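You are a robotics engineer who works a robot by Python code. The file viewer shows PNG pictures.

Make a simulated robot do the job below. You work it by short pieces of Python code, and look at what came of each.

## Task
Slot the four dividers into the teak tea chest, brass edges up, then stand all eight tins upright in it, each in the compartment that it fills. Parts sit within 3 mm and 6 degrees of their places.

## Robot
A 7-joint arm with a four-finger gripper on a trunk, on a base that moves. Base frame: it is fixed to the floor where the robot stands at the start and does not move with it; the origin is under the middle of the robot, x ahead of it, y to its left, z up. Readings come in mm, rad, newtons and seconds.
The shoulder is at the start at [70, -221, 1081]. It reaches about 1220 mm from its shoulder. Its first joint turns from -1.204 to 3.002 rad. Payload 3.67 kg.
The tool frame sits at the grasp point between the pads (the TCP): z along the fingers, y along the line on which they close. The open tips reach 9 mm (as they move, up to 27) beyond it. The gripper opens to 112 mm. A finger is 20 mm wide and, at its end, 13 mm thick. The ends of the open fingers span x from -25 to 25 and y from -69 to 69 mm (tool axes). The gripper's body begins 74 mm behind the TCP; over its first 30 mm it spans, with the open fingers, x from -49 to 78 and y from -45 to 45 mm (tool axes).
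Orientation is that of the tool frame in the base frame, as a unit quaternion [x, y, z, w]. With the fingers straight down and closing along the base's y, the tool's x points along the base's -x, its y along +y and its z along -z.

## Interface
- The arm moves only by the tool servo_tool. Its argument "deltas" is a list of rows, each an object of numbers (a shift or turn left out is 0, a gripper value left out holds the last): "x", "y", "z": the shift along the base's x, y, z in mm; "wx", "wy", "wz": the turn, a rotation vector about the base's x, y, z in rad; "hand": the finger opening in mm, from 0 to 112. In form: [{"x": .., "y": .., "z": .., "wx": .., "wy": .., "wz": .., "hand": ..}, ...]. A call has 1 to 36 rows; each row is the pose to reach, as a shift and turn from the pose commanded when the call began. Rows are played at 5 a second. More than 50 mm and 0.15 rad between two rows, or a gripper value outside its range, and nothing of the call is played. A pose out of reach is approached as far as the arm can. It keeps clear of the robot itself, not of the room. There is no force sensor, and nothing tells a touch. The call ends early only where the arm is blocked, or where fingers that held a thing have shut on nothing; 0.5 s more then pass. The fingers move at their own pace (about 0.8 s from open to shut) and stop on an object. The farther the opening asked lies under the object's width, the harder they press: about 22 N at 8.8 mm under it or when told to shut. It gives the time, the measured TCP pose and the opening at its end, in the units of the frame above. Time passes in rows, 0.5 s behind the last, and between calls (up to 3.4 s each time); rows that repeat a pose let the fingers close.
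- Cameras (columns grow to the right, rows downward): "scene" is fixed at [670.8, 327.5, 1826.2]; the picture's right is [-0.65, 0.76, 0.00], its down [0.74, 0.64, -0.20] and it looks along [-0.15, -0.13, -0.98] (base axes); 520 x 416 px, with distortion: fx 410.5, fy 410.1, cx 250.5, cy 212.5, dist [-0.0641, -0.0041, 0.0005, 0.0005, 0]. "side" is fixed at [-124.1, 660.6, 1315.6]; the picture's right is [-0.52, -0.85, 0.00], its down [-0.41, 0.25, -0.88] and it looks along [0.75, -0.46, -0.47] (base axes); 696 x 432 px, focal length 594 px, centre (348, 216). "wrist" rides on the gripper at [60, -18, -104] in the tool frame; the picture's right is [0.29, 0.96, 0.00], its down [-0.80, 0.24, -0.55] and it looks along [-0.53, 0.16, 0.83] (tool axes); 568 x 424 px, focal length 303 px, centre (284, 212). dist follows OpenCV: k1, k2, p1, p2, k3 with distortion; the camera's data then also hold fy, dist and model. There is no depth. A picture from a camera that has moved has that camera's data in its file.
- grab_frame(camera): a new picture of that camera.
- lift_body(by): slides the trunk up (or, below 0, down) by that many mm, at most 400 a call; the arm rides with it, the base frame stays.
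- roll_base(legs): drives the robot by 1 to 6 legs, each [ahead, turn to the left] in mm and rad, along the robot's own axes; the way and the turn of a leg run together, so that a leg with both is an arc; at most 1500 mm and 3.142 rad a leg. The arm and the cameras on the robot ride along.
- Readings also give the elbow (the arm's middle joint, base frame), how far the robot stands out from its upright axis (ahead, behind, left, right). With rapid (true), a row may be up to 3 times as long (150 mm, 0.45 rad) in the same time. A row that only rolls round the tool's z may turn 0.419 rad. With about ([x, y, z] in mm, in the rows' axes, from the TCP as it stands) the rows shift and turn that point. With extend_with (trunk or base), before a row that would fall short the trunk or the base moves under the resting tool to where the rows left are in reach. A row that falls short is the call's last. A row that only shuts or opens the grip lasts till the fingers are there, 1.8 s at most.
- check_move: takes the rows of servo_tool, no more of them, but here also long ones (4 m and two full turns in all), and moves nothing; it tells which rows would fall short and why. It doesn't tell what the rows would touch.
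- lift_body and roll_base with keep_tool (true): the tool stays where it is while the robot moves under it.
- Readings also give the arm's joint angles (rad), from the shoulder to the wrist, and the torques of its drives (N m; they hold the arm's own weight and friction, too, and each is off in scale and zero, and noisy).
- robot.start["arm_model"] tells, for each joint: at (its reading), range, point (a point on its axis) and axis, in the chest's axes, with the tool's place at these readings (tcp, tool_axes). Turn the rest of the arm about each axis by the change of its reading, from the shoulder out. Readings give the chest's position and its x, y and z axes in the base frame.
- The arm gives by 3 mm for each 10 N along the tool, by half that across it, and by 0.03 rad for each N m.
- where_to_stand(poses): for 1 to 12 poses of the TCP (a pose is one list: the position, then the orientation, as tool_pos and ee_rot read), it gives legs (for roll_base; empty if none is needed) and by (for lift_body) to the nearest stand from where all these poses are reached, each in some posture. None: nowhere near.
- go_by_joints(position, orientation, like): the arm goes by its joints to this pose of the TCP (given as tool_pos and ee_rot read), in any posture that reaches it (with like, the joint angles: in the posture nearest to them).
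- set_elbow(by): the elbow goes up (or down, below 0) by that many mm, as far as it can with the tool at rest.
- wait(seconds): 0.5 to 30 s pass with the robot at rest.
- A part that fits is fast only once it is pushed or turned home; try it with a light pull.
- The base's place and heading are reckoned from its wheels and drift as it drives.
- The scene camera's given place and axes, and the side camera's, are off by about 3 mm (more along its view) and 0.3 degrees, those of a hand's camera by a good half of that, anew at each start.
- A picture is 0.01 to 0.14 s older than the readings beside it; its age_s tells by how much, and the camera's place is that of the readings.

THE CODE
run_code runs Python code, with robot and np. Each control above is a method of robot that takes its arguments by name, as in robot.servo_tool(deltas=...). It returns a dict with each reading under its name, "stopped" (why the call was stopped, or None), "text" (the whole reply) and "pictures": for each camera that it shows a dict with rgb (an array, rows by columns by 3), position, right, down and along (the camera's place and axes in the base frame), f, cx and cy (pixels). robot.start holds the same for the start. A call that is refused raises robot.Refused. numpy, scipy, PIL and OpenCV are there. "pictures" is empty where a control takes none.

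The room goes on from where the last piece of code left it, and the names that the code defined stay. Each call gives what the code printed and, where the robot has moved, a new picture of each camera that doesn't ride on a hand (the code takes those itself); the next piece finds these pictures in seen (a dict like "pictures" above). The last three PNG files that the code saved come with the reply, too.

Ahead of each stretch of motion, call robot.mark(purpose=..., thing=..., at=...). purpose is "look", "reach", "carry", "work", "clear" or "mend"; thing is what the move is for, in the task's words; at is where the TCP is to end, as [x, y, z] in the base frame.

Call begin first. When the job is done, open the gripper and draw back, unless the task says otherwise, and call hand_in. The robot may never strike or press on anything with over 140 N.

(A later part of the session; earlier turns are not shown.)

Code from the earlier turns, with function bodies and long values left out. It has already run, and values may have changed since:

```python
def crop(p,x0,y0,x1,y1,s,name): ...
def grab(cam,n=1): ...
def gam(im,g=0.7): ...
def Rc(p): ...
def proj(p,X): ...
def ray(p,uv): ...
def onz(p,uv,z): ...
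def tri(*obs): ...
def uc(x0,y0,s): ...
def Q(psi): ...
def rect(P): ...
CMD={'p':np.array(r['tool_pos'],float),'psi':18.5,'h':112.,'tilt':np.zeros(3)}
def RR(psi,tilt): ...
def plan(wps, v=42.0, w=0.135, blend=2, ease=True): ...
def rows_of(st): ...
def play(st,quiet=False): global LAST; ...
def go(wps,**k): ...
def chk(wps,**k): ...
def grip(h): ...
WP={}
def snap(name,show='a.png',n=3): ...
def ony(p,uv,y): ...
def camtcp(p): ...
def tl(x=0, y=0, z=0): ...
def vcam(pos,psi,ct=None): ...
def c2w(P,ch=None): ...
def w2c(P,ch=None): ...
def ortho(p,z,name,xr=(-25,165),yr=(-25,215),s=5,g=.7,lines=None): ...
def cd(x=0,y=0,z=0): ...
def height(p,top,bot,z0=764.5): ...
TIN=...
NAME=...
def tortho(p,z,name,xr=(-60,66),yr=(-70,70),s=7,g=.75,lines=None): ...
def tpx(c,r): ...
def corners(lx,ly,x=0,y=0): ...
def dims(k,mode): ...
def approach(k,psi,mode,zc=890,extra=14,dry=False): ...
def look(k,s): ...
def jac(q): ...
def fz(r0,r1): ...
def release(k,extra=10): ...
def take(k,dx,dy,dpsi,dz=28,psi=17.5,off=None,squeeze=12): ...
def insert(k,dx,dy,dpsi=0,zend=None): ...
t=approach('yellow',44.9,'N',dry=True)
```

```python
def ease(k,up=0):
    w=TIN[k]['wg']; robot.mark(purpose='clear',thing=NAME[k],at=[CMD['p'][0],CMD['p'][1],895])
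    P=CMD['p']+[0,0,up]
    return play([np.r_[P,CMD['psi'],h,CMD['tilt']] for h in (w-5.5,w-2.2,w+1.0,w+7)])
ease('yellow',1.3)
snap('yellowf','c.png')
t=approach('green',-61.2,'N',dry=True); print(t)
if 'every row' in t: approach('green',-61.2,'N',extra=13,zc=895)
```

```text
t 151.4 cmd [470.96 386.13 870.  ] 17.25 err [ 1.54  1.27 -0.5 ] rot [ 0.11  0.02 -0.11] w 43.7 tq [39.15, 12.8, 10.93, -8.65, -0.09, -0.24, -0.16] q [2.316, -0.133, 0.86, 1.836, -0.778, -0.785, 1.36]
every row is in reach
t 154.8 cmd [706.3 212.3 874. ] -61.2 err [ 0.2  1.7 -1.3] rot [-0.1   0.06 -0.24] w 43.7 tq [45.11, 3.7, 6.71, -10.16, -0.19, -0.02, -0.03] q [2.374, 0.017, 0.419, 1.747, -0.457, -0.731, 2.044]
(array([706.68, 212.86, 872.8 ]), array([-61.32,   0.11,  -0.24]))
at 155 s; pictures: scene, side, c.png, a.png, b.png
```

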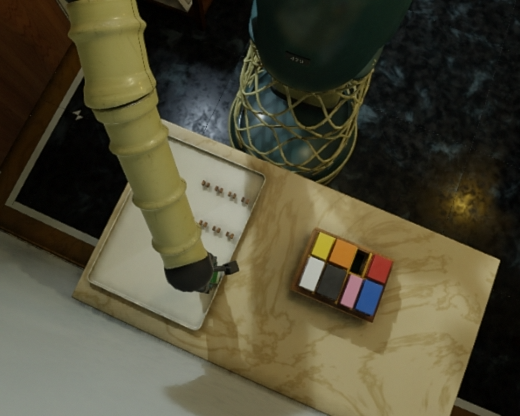

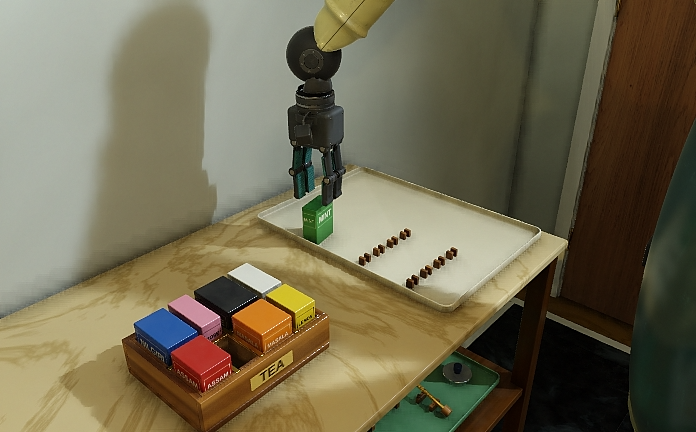

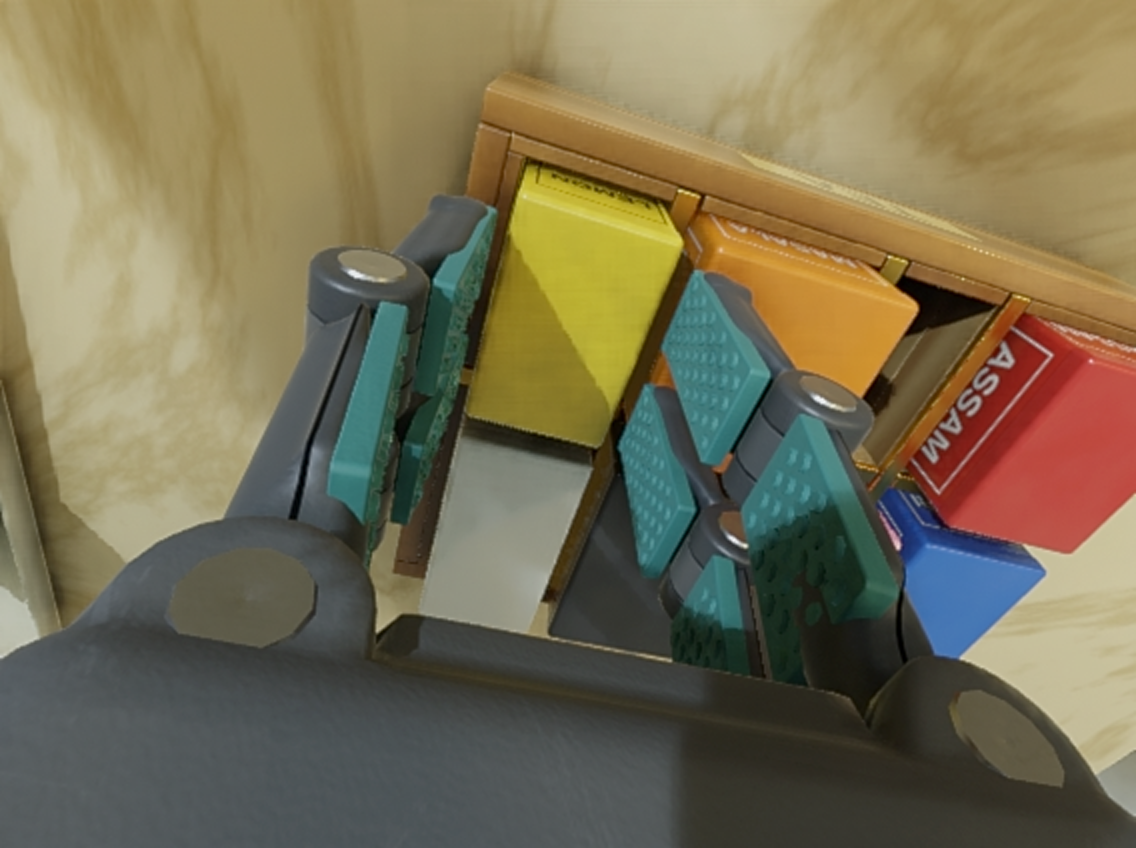

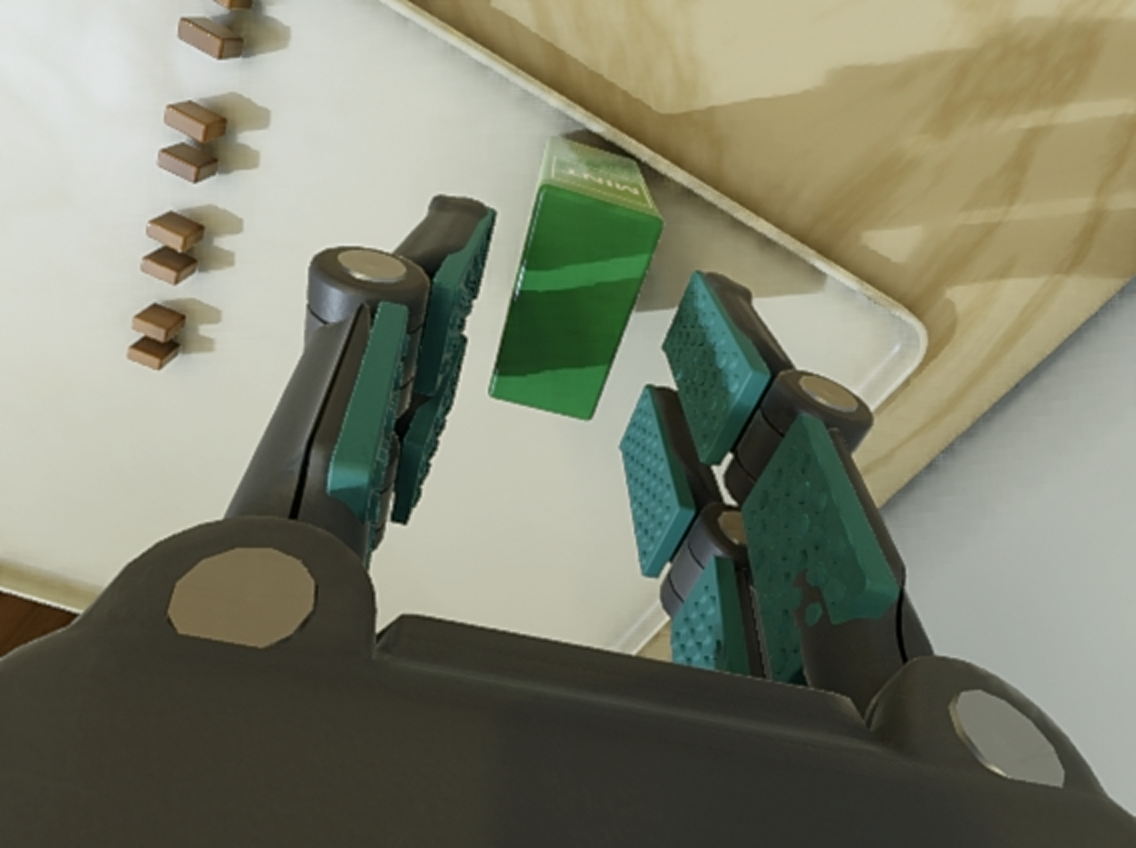

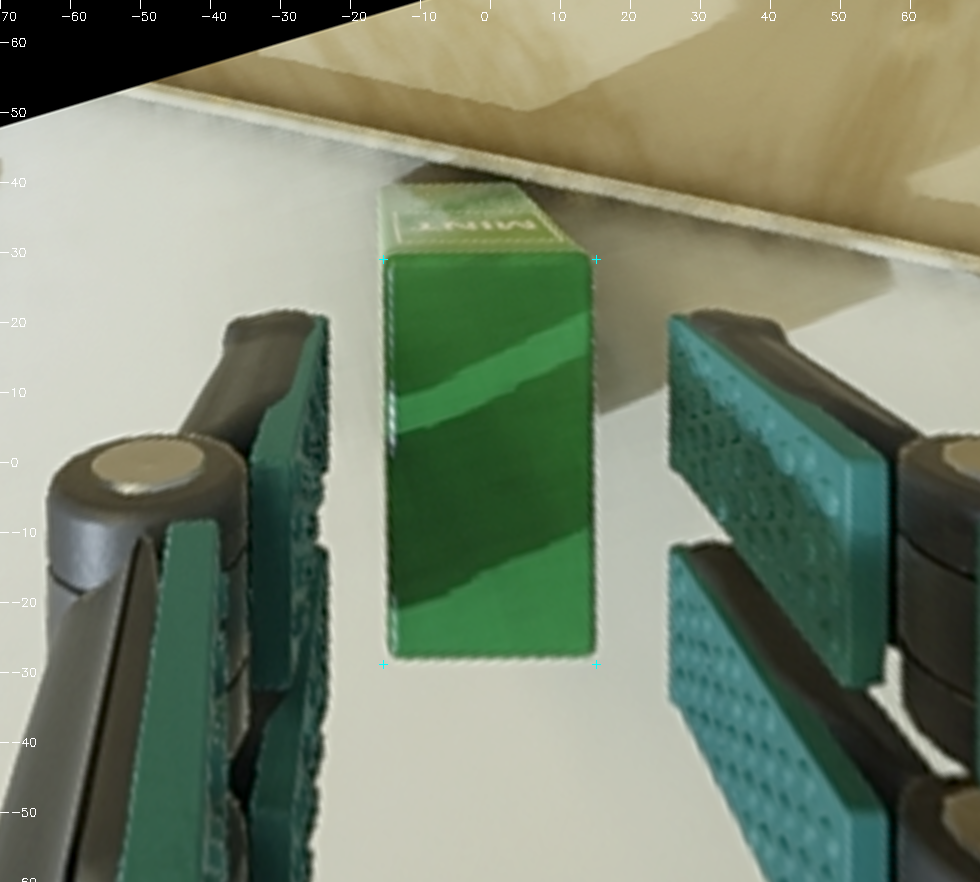

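```python
OFFC=np.array([0.2,0.3])
take('green',1.0,0.5,0.45,dz=18.5,psi=17.45)
tortho(WP['greenc'],19,'c.png',lines=corners(58,30))
```

```text
t 155.8 cmd [706.26 213.42 855.5 ] -60.75 err [ 1.64  3.48 -0.8 ] rot [-0.1   0.06 -0.08] w 43.7 tq [44.59, 2.6, 6.77, -9.51, -0.01, -0.12, -0.14] q [2.346, 0.012, 0.415, 1.747, -0.478, -0.705, 2.051]
t 156.3 cmd [706.26 213.42 855.5 ] -60.75 err [ 0.44  2.38 -1.1 ] rot [-0.1   0.06 -0.08] w 30.0 tq [44.76, 3.93, 6.59, -10.15, -0.1, -0.15, -0.15] q [2.346, 0.012, 0.415, 1.747, -0.476, -0.707, 2.051]
t 160.7 cmd [439.92 481.73 914.5 ] 17.45 err [ 0.48  1.87 -1.3 ] rot [ 0.08  0.24 -0.31] w 30.0 tq [39.28, 17.18, 11.0, -10.69, -0.16, -0.04, -0.06] q [2.313, -0.25, 0.955, 1.63, -0.679, -0.927, 1.339]
(array([442.  , 481.72, 913.36]), array([17.19,  0.22, -0.06])) [ -27.54  101.12 1017.6 ] [ 32.08 119.03 913.36]
at 161 s; pictures: scene, side, a.png, b.png, c.png
```

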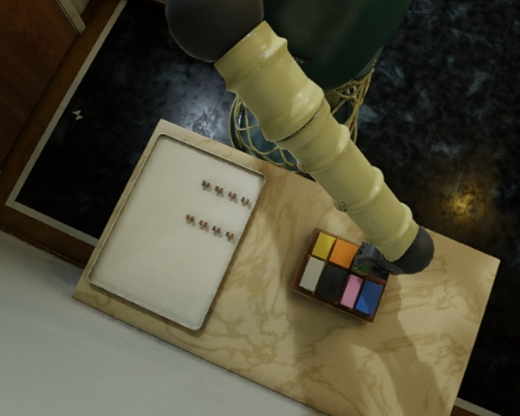

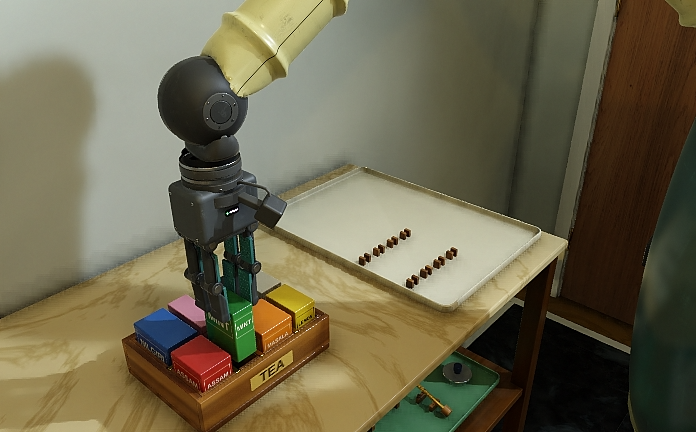

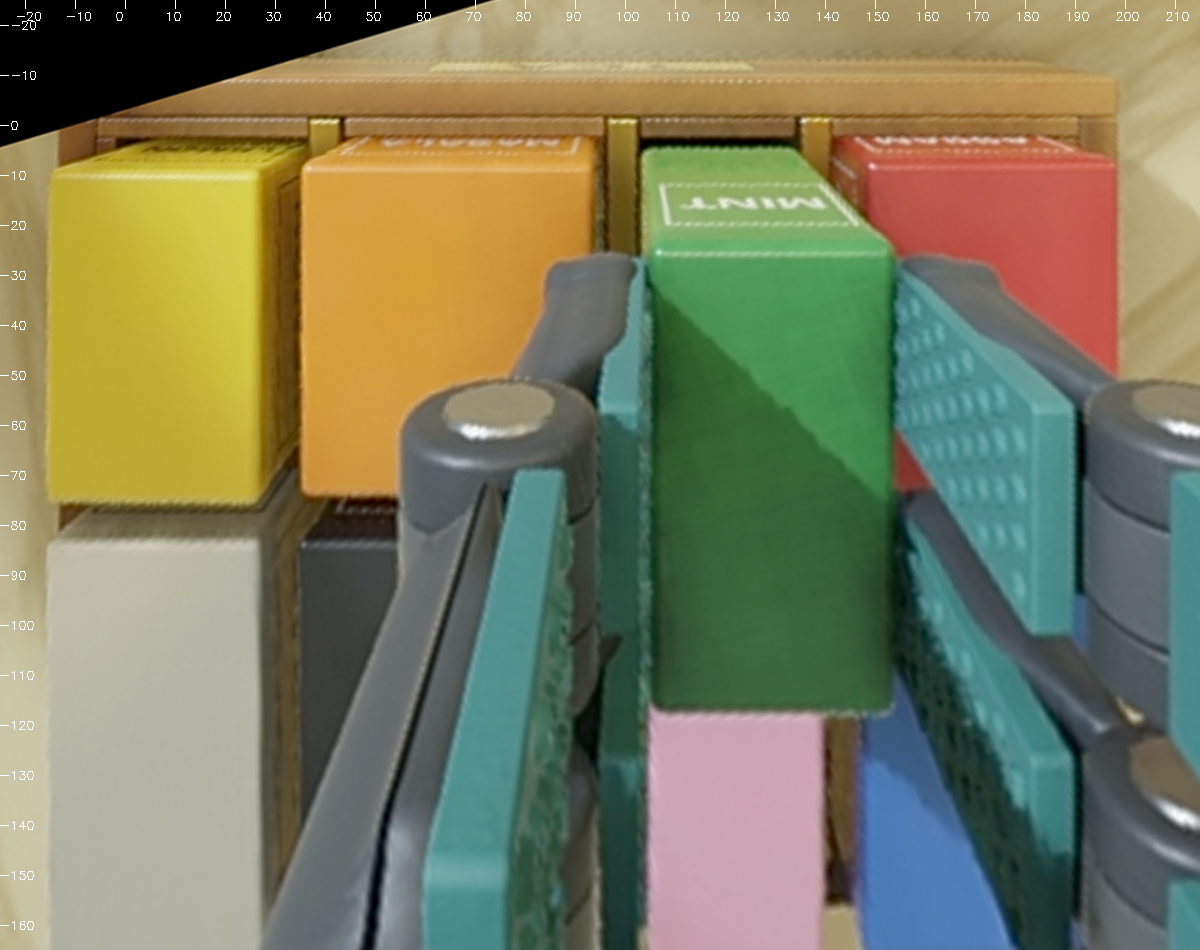

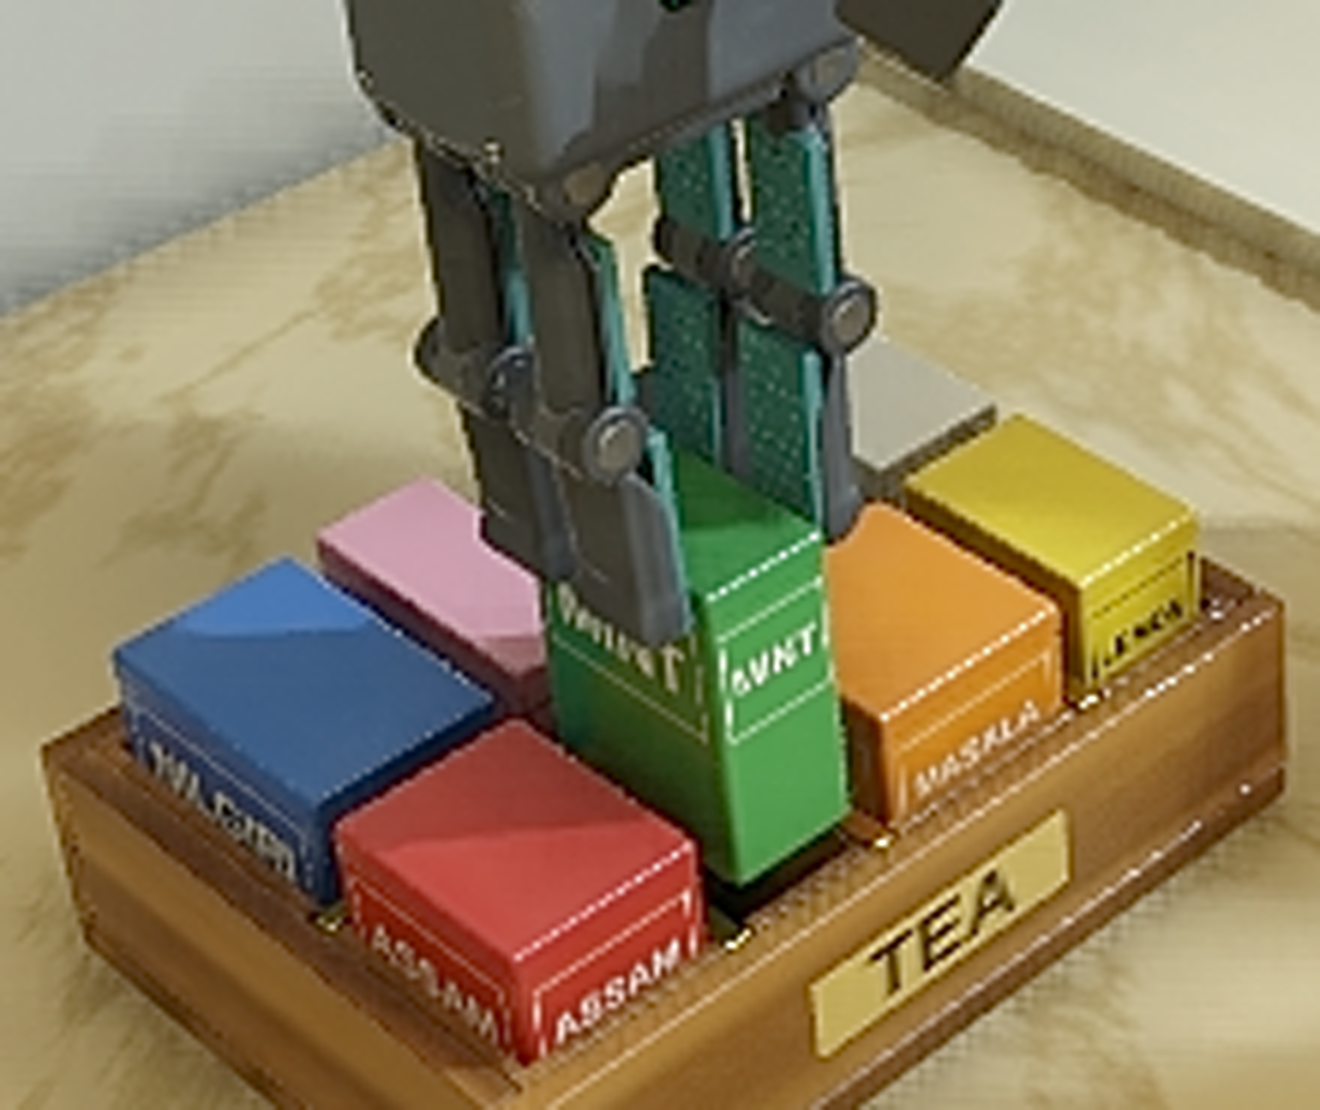

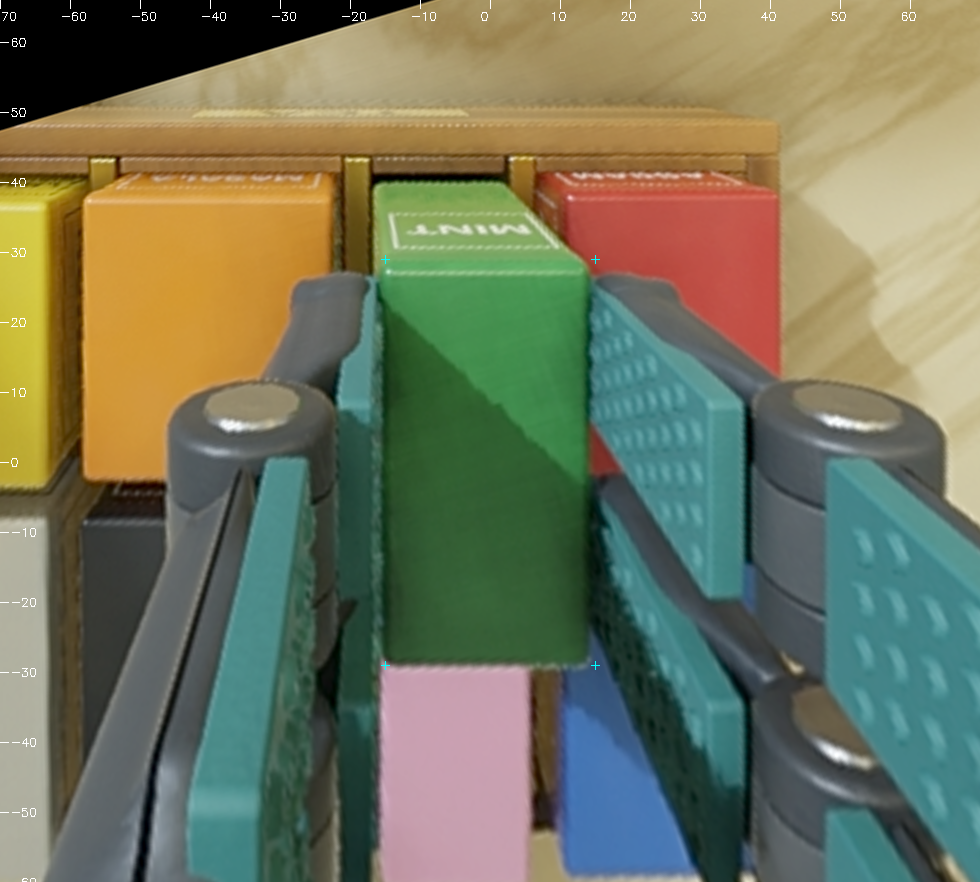

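```python
insert('green',0.3,0.7,0,zend=870.2)
```

```text
t 162.3 cmd [440.   482.49 900.5 ] 17.45 err [ 0.7   2.01 -0.3 ] rot [ 0.08  0.24 -0.31] w 30.0 tq [38.77, 17.89, 11.26, -10.2, -0.11, -0.02, -0.1] q [2.297, -0.258, 0.946, 1.63, -0.693, -0.913, 1.347]
Fz 0.3
t 163.4 cmd [440.   482.49 870.2 ] 17.45 err [3.   2.21 1.4 ] rot [ 0.06  0.36 -0.31] w 30.0 tq [40.08, 16.89, 10.65, -10.52, -0.15, -0.03, -0.11] q [2.271, -0.281, 0.915, 1.632, -0.7, -0.869, 1.351]
Fz 0.1 cmd in chest [0.5 1. ]
(array([442.14, 483.47, 868.79]), array([17.21,  0.36,  0.01])) [-26.68 102.53 973.1 ] [ 32.73 120.65 868.79]
at 163 s; pictures: scene, side, b.png, a.png
```

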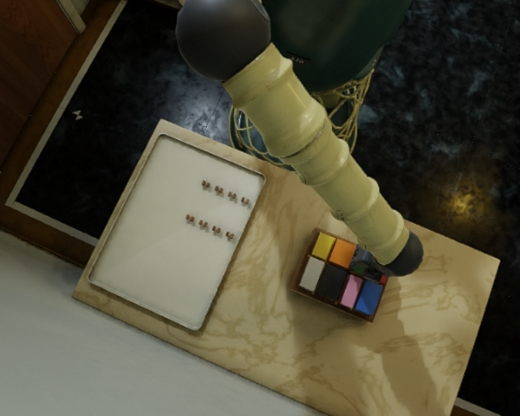

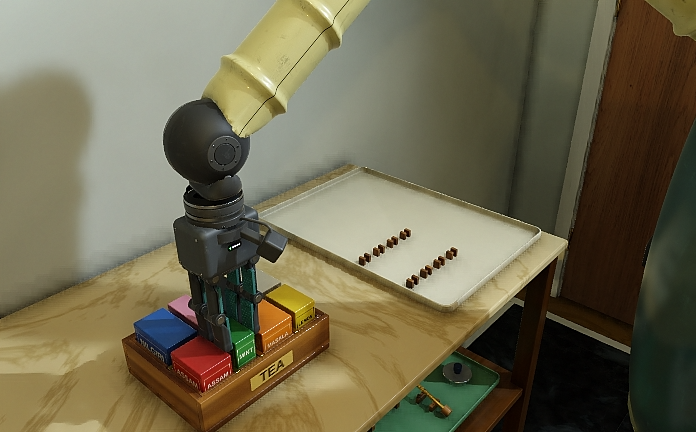

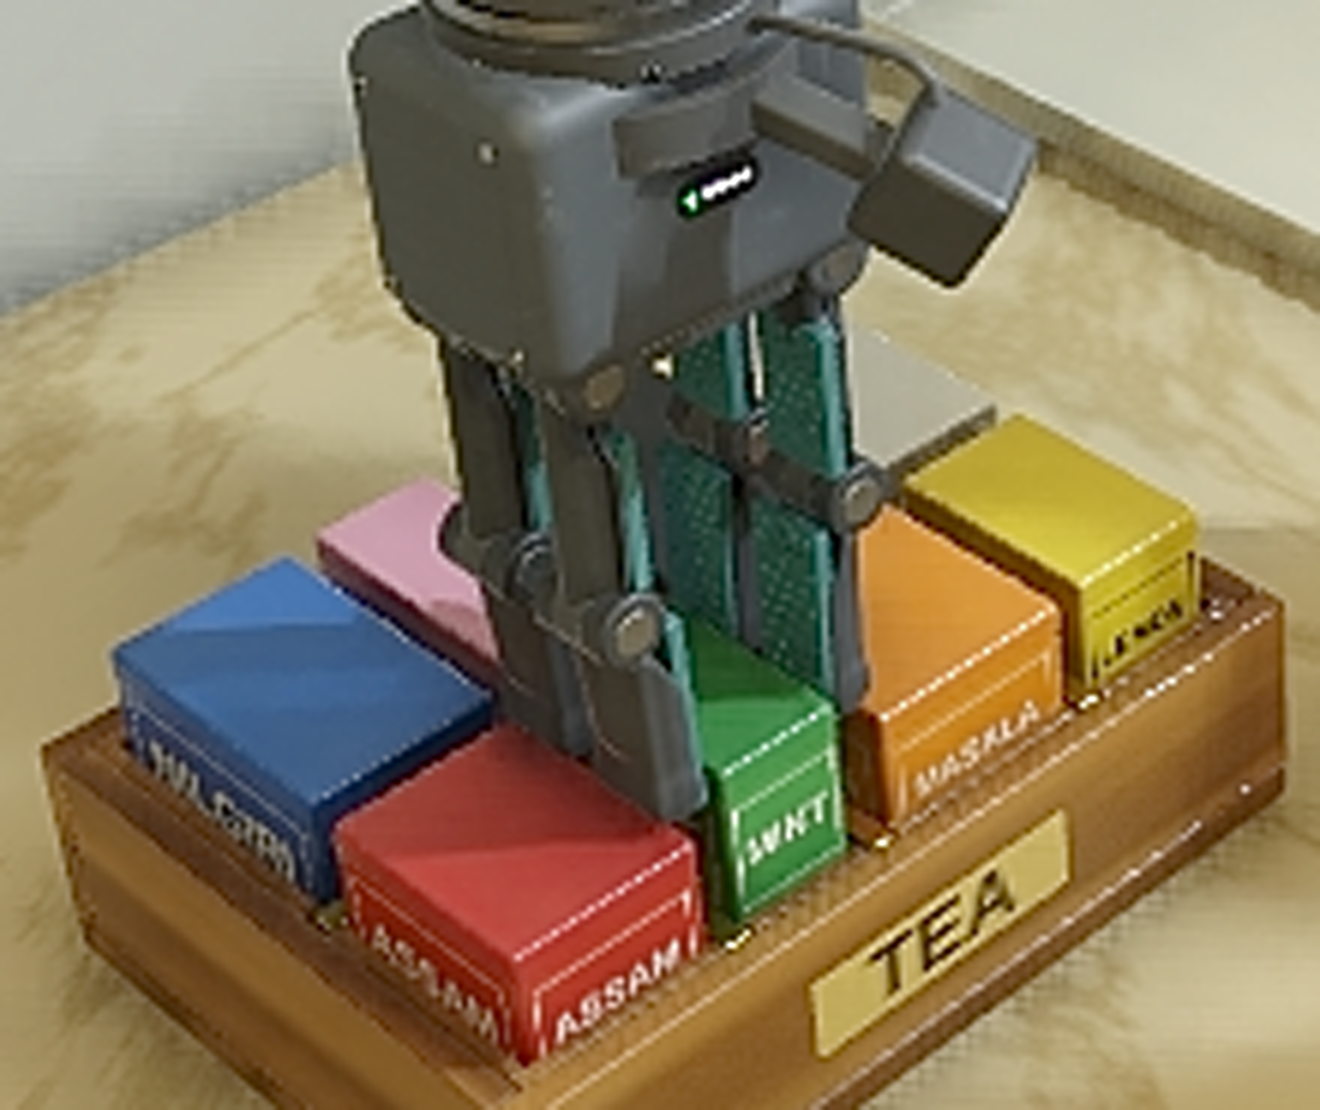

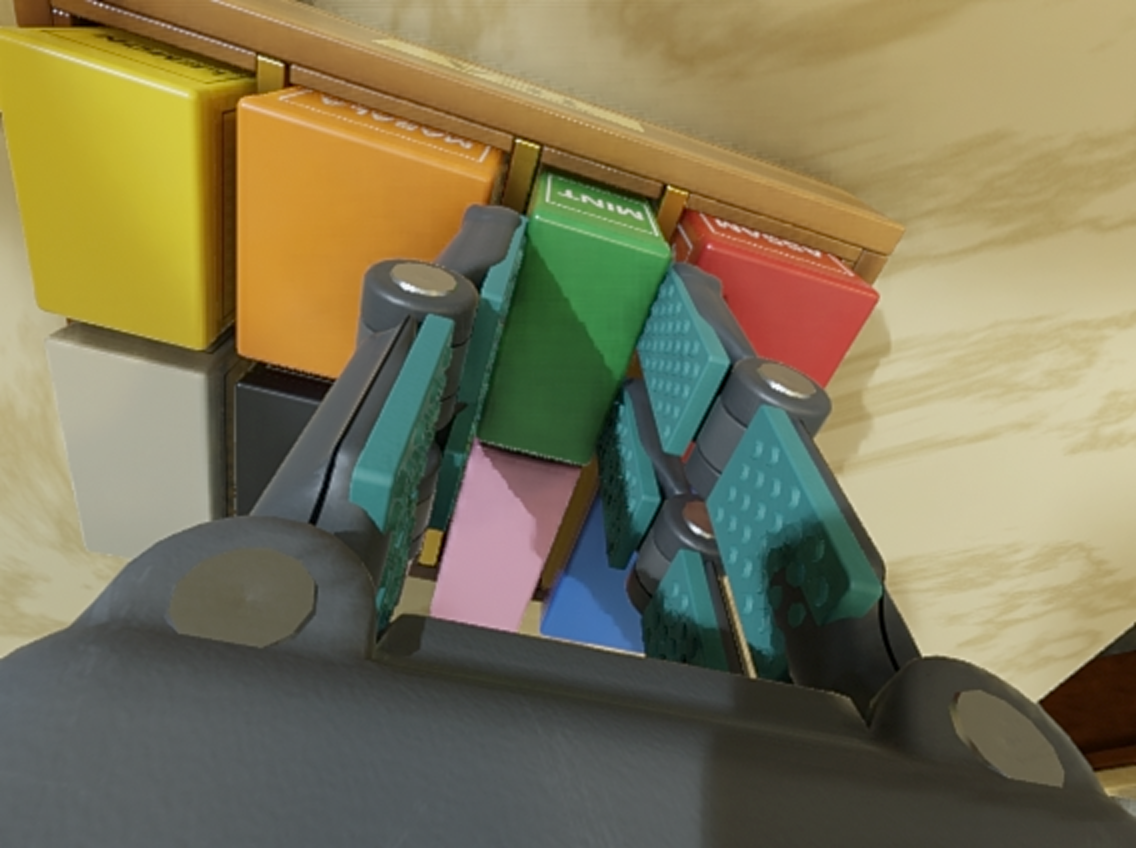

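```python
ease('green',0.3)
robot.mark(purpose='clear',thing='tea chest',at=[462,440,1000])
go([dict(z=905,v=30),dict(p=[462,440,1000],h=112)],blend=1.6)
p=snap('final','c.png'); print(w2c(p['position']))
ortho(p,842.3,'a.png')
D=grab('side',5); crop(gam(D['rgb']),115,245,335,432,6,'b.png')
```

```text
t 164.8 cmd [440.   482.49 870.5 ] 17.45 err [ 1.9   3.21 -0.7 ] rot [-0.02  0.11 -0.31] w 36.5 tq [39.05, 17.62, 10.84, -9.62, -0.14, -0.09, -0.08] q [2.271, -0.283, 0.916, 1.632, -0.707, -0.871, 1.36]
t 166.5 cmd [ 462.  440. 1000.] 17.45 err [ 0.1  0.3 -0.9] rot [ 0.08  0.24 -0.31] w 111.9 tq [38.4, 15.54, 11.42, -11.62, -0.06, -0.13, -0.14] q [2.396, -0.119, 1.002, 1.681, -0.654, -1.028, 1.292]
[ -20.3    56.76 1103.7 ]
at 166 s; pictures: scene, side, c.png, a.png, b.png
```

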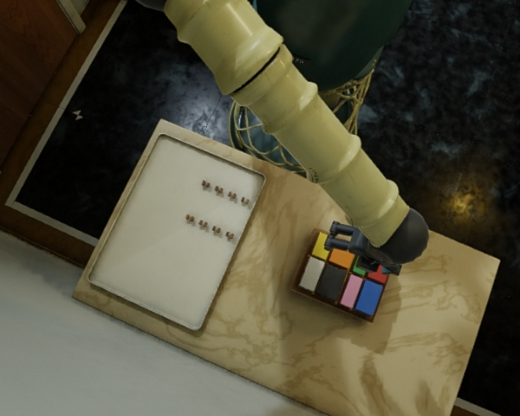

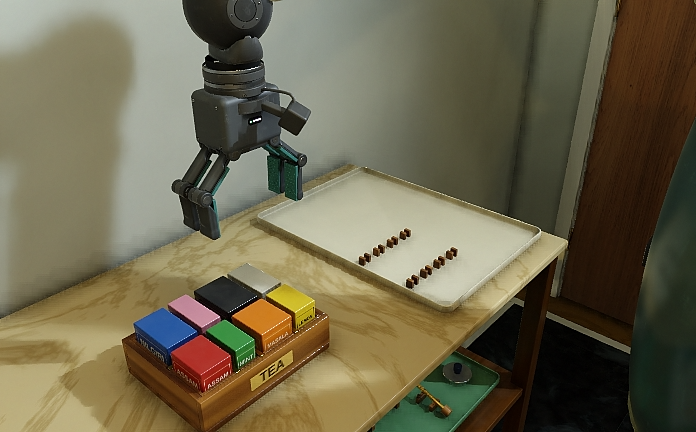

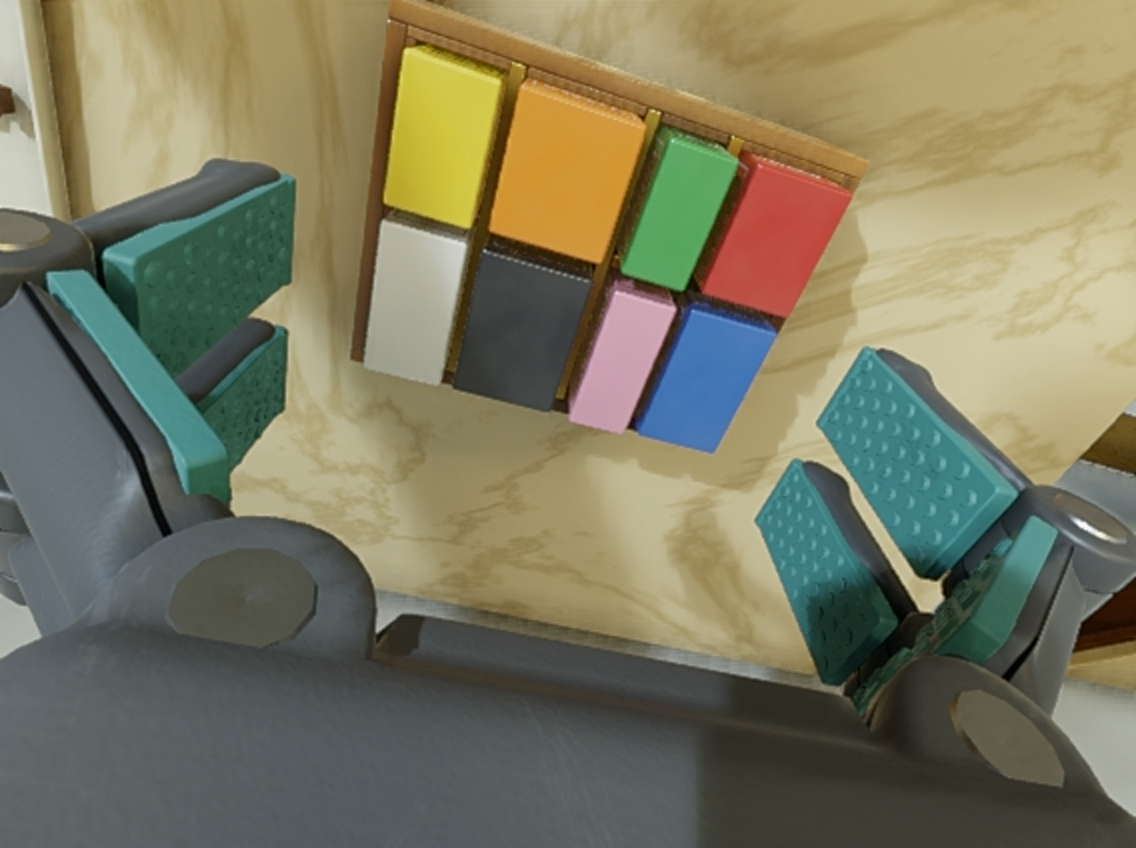

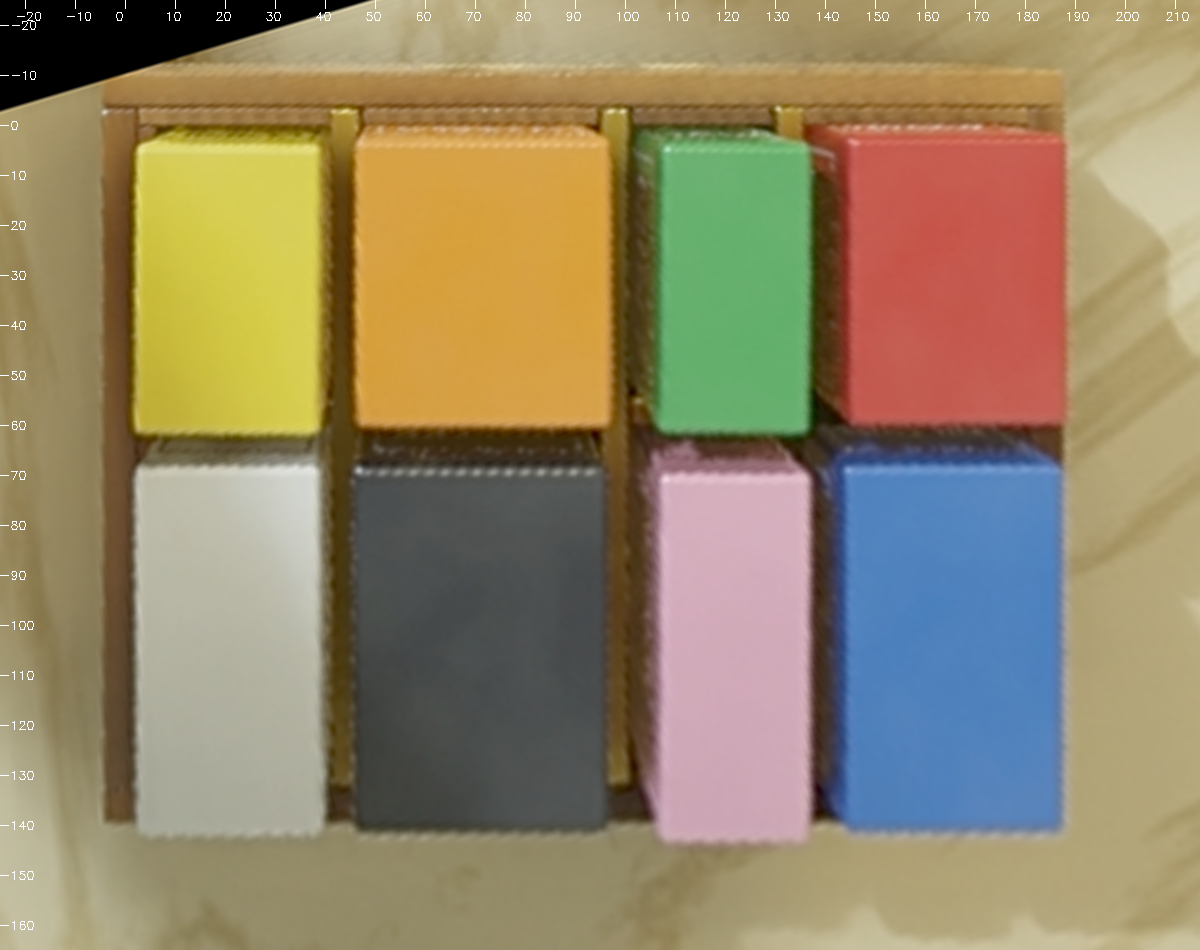

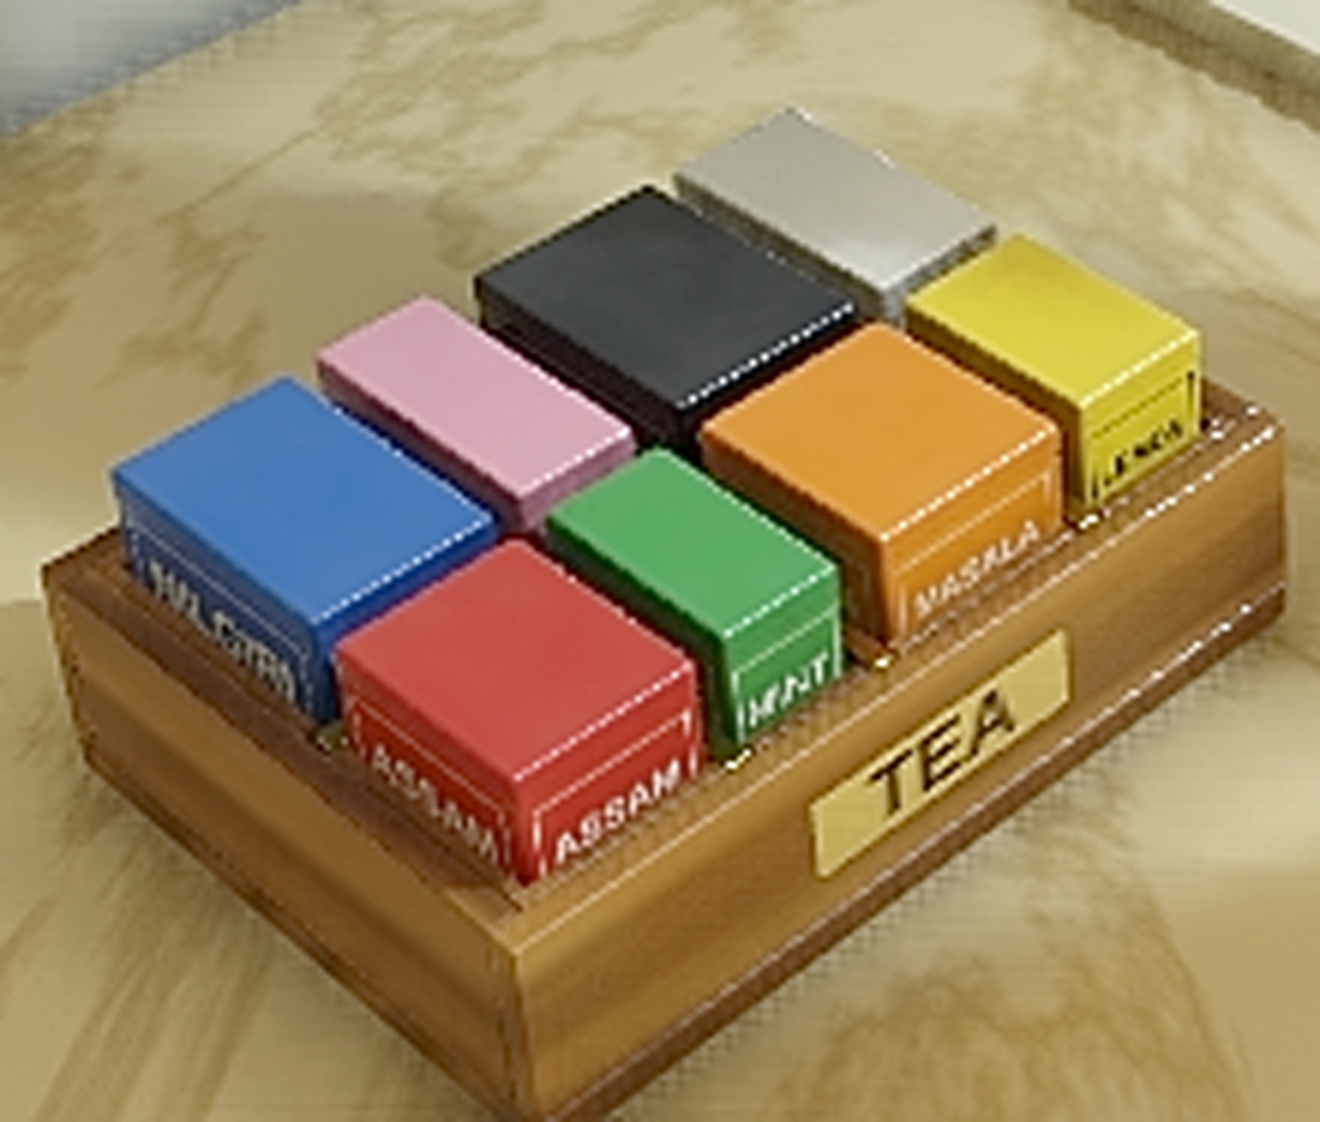

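Request:
hand_in()

```text
Handed in.
```

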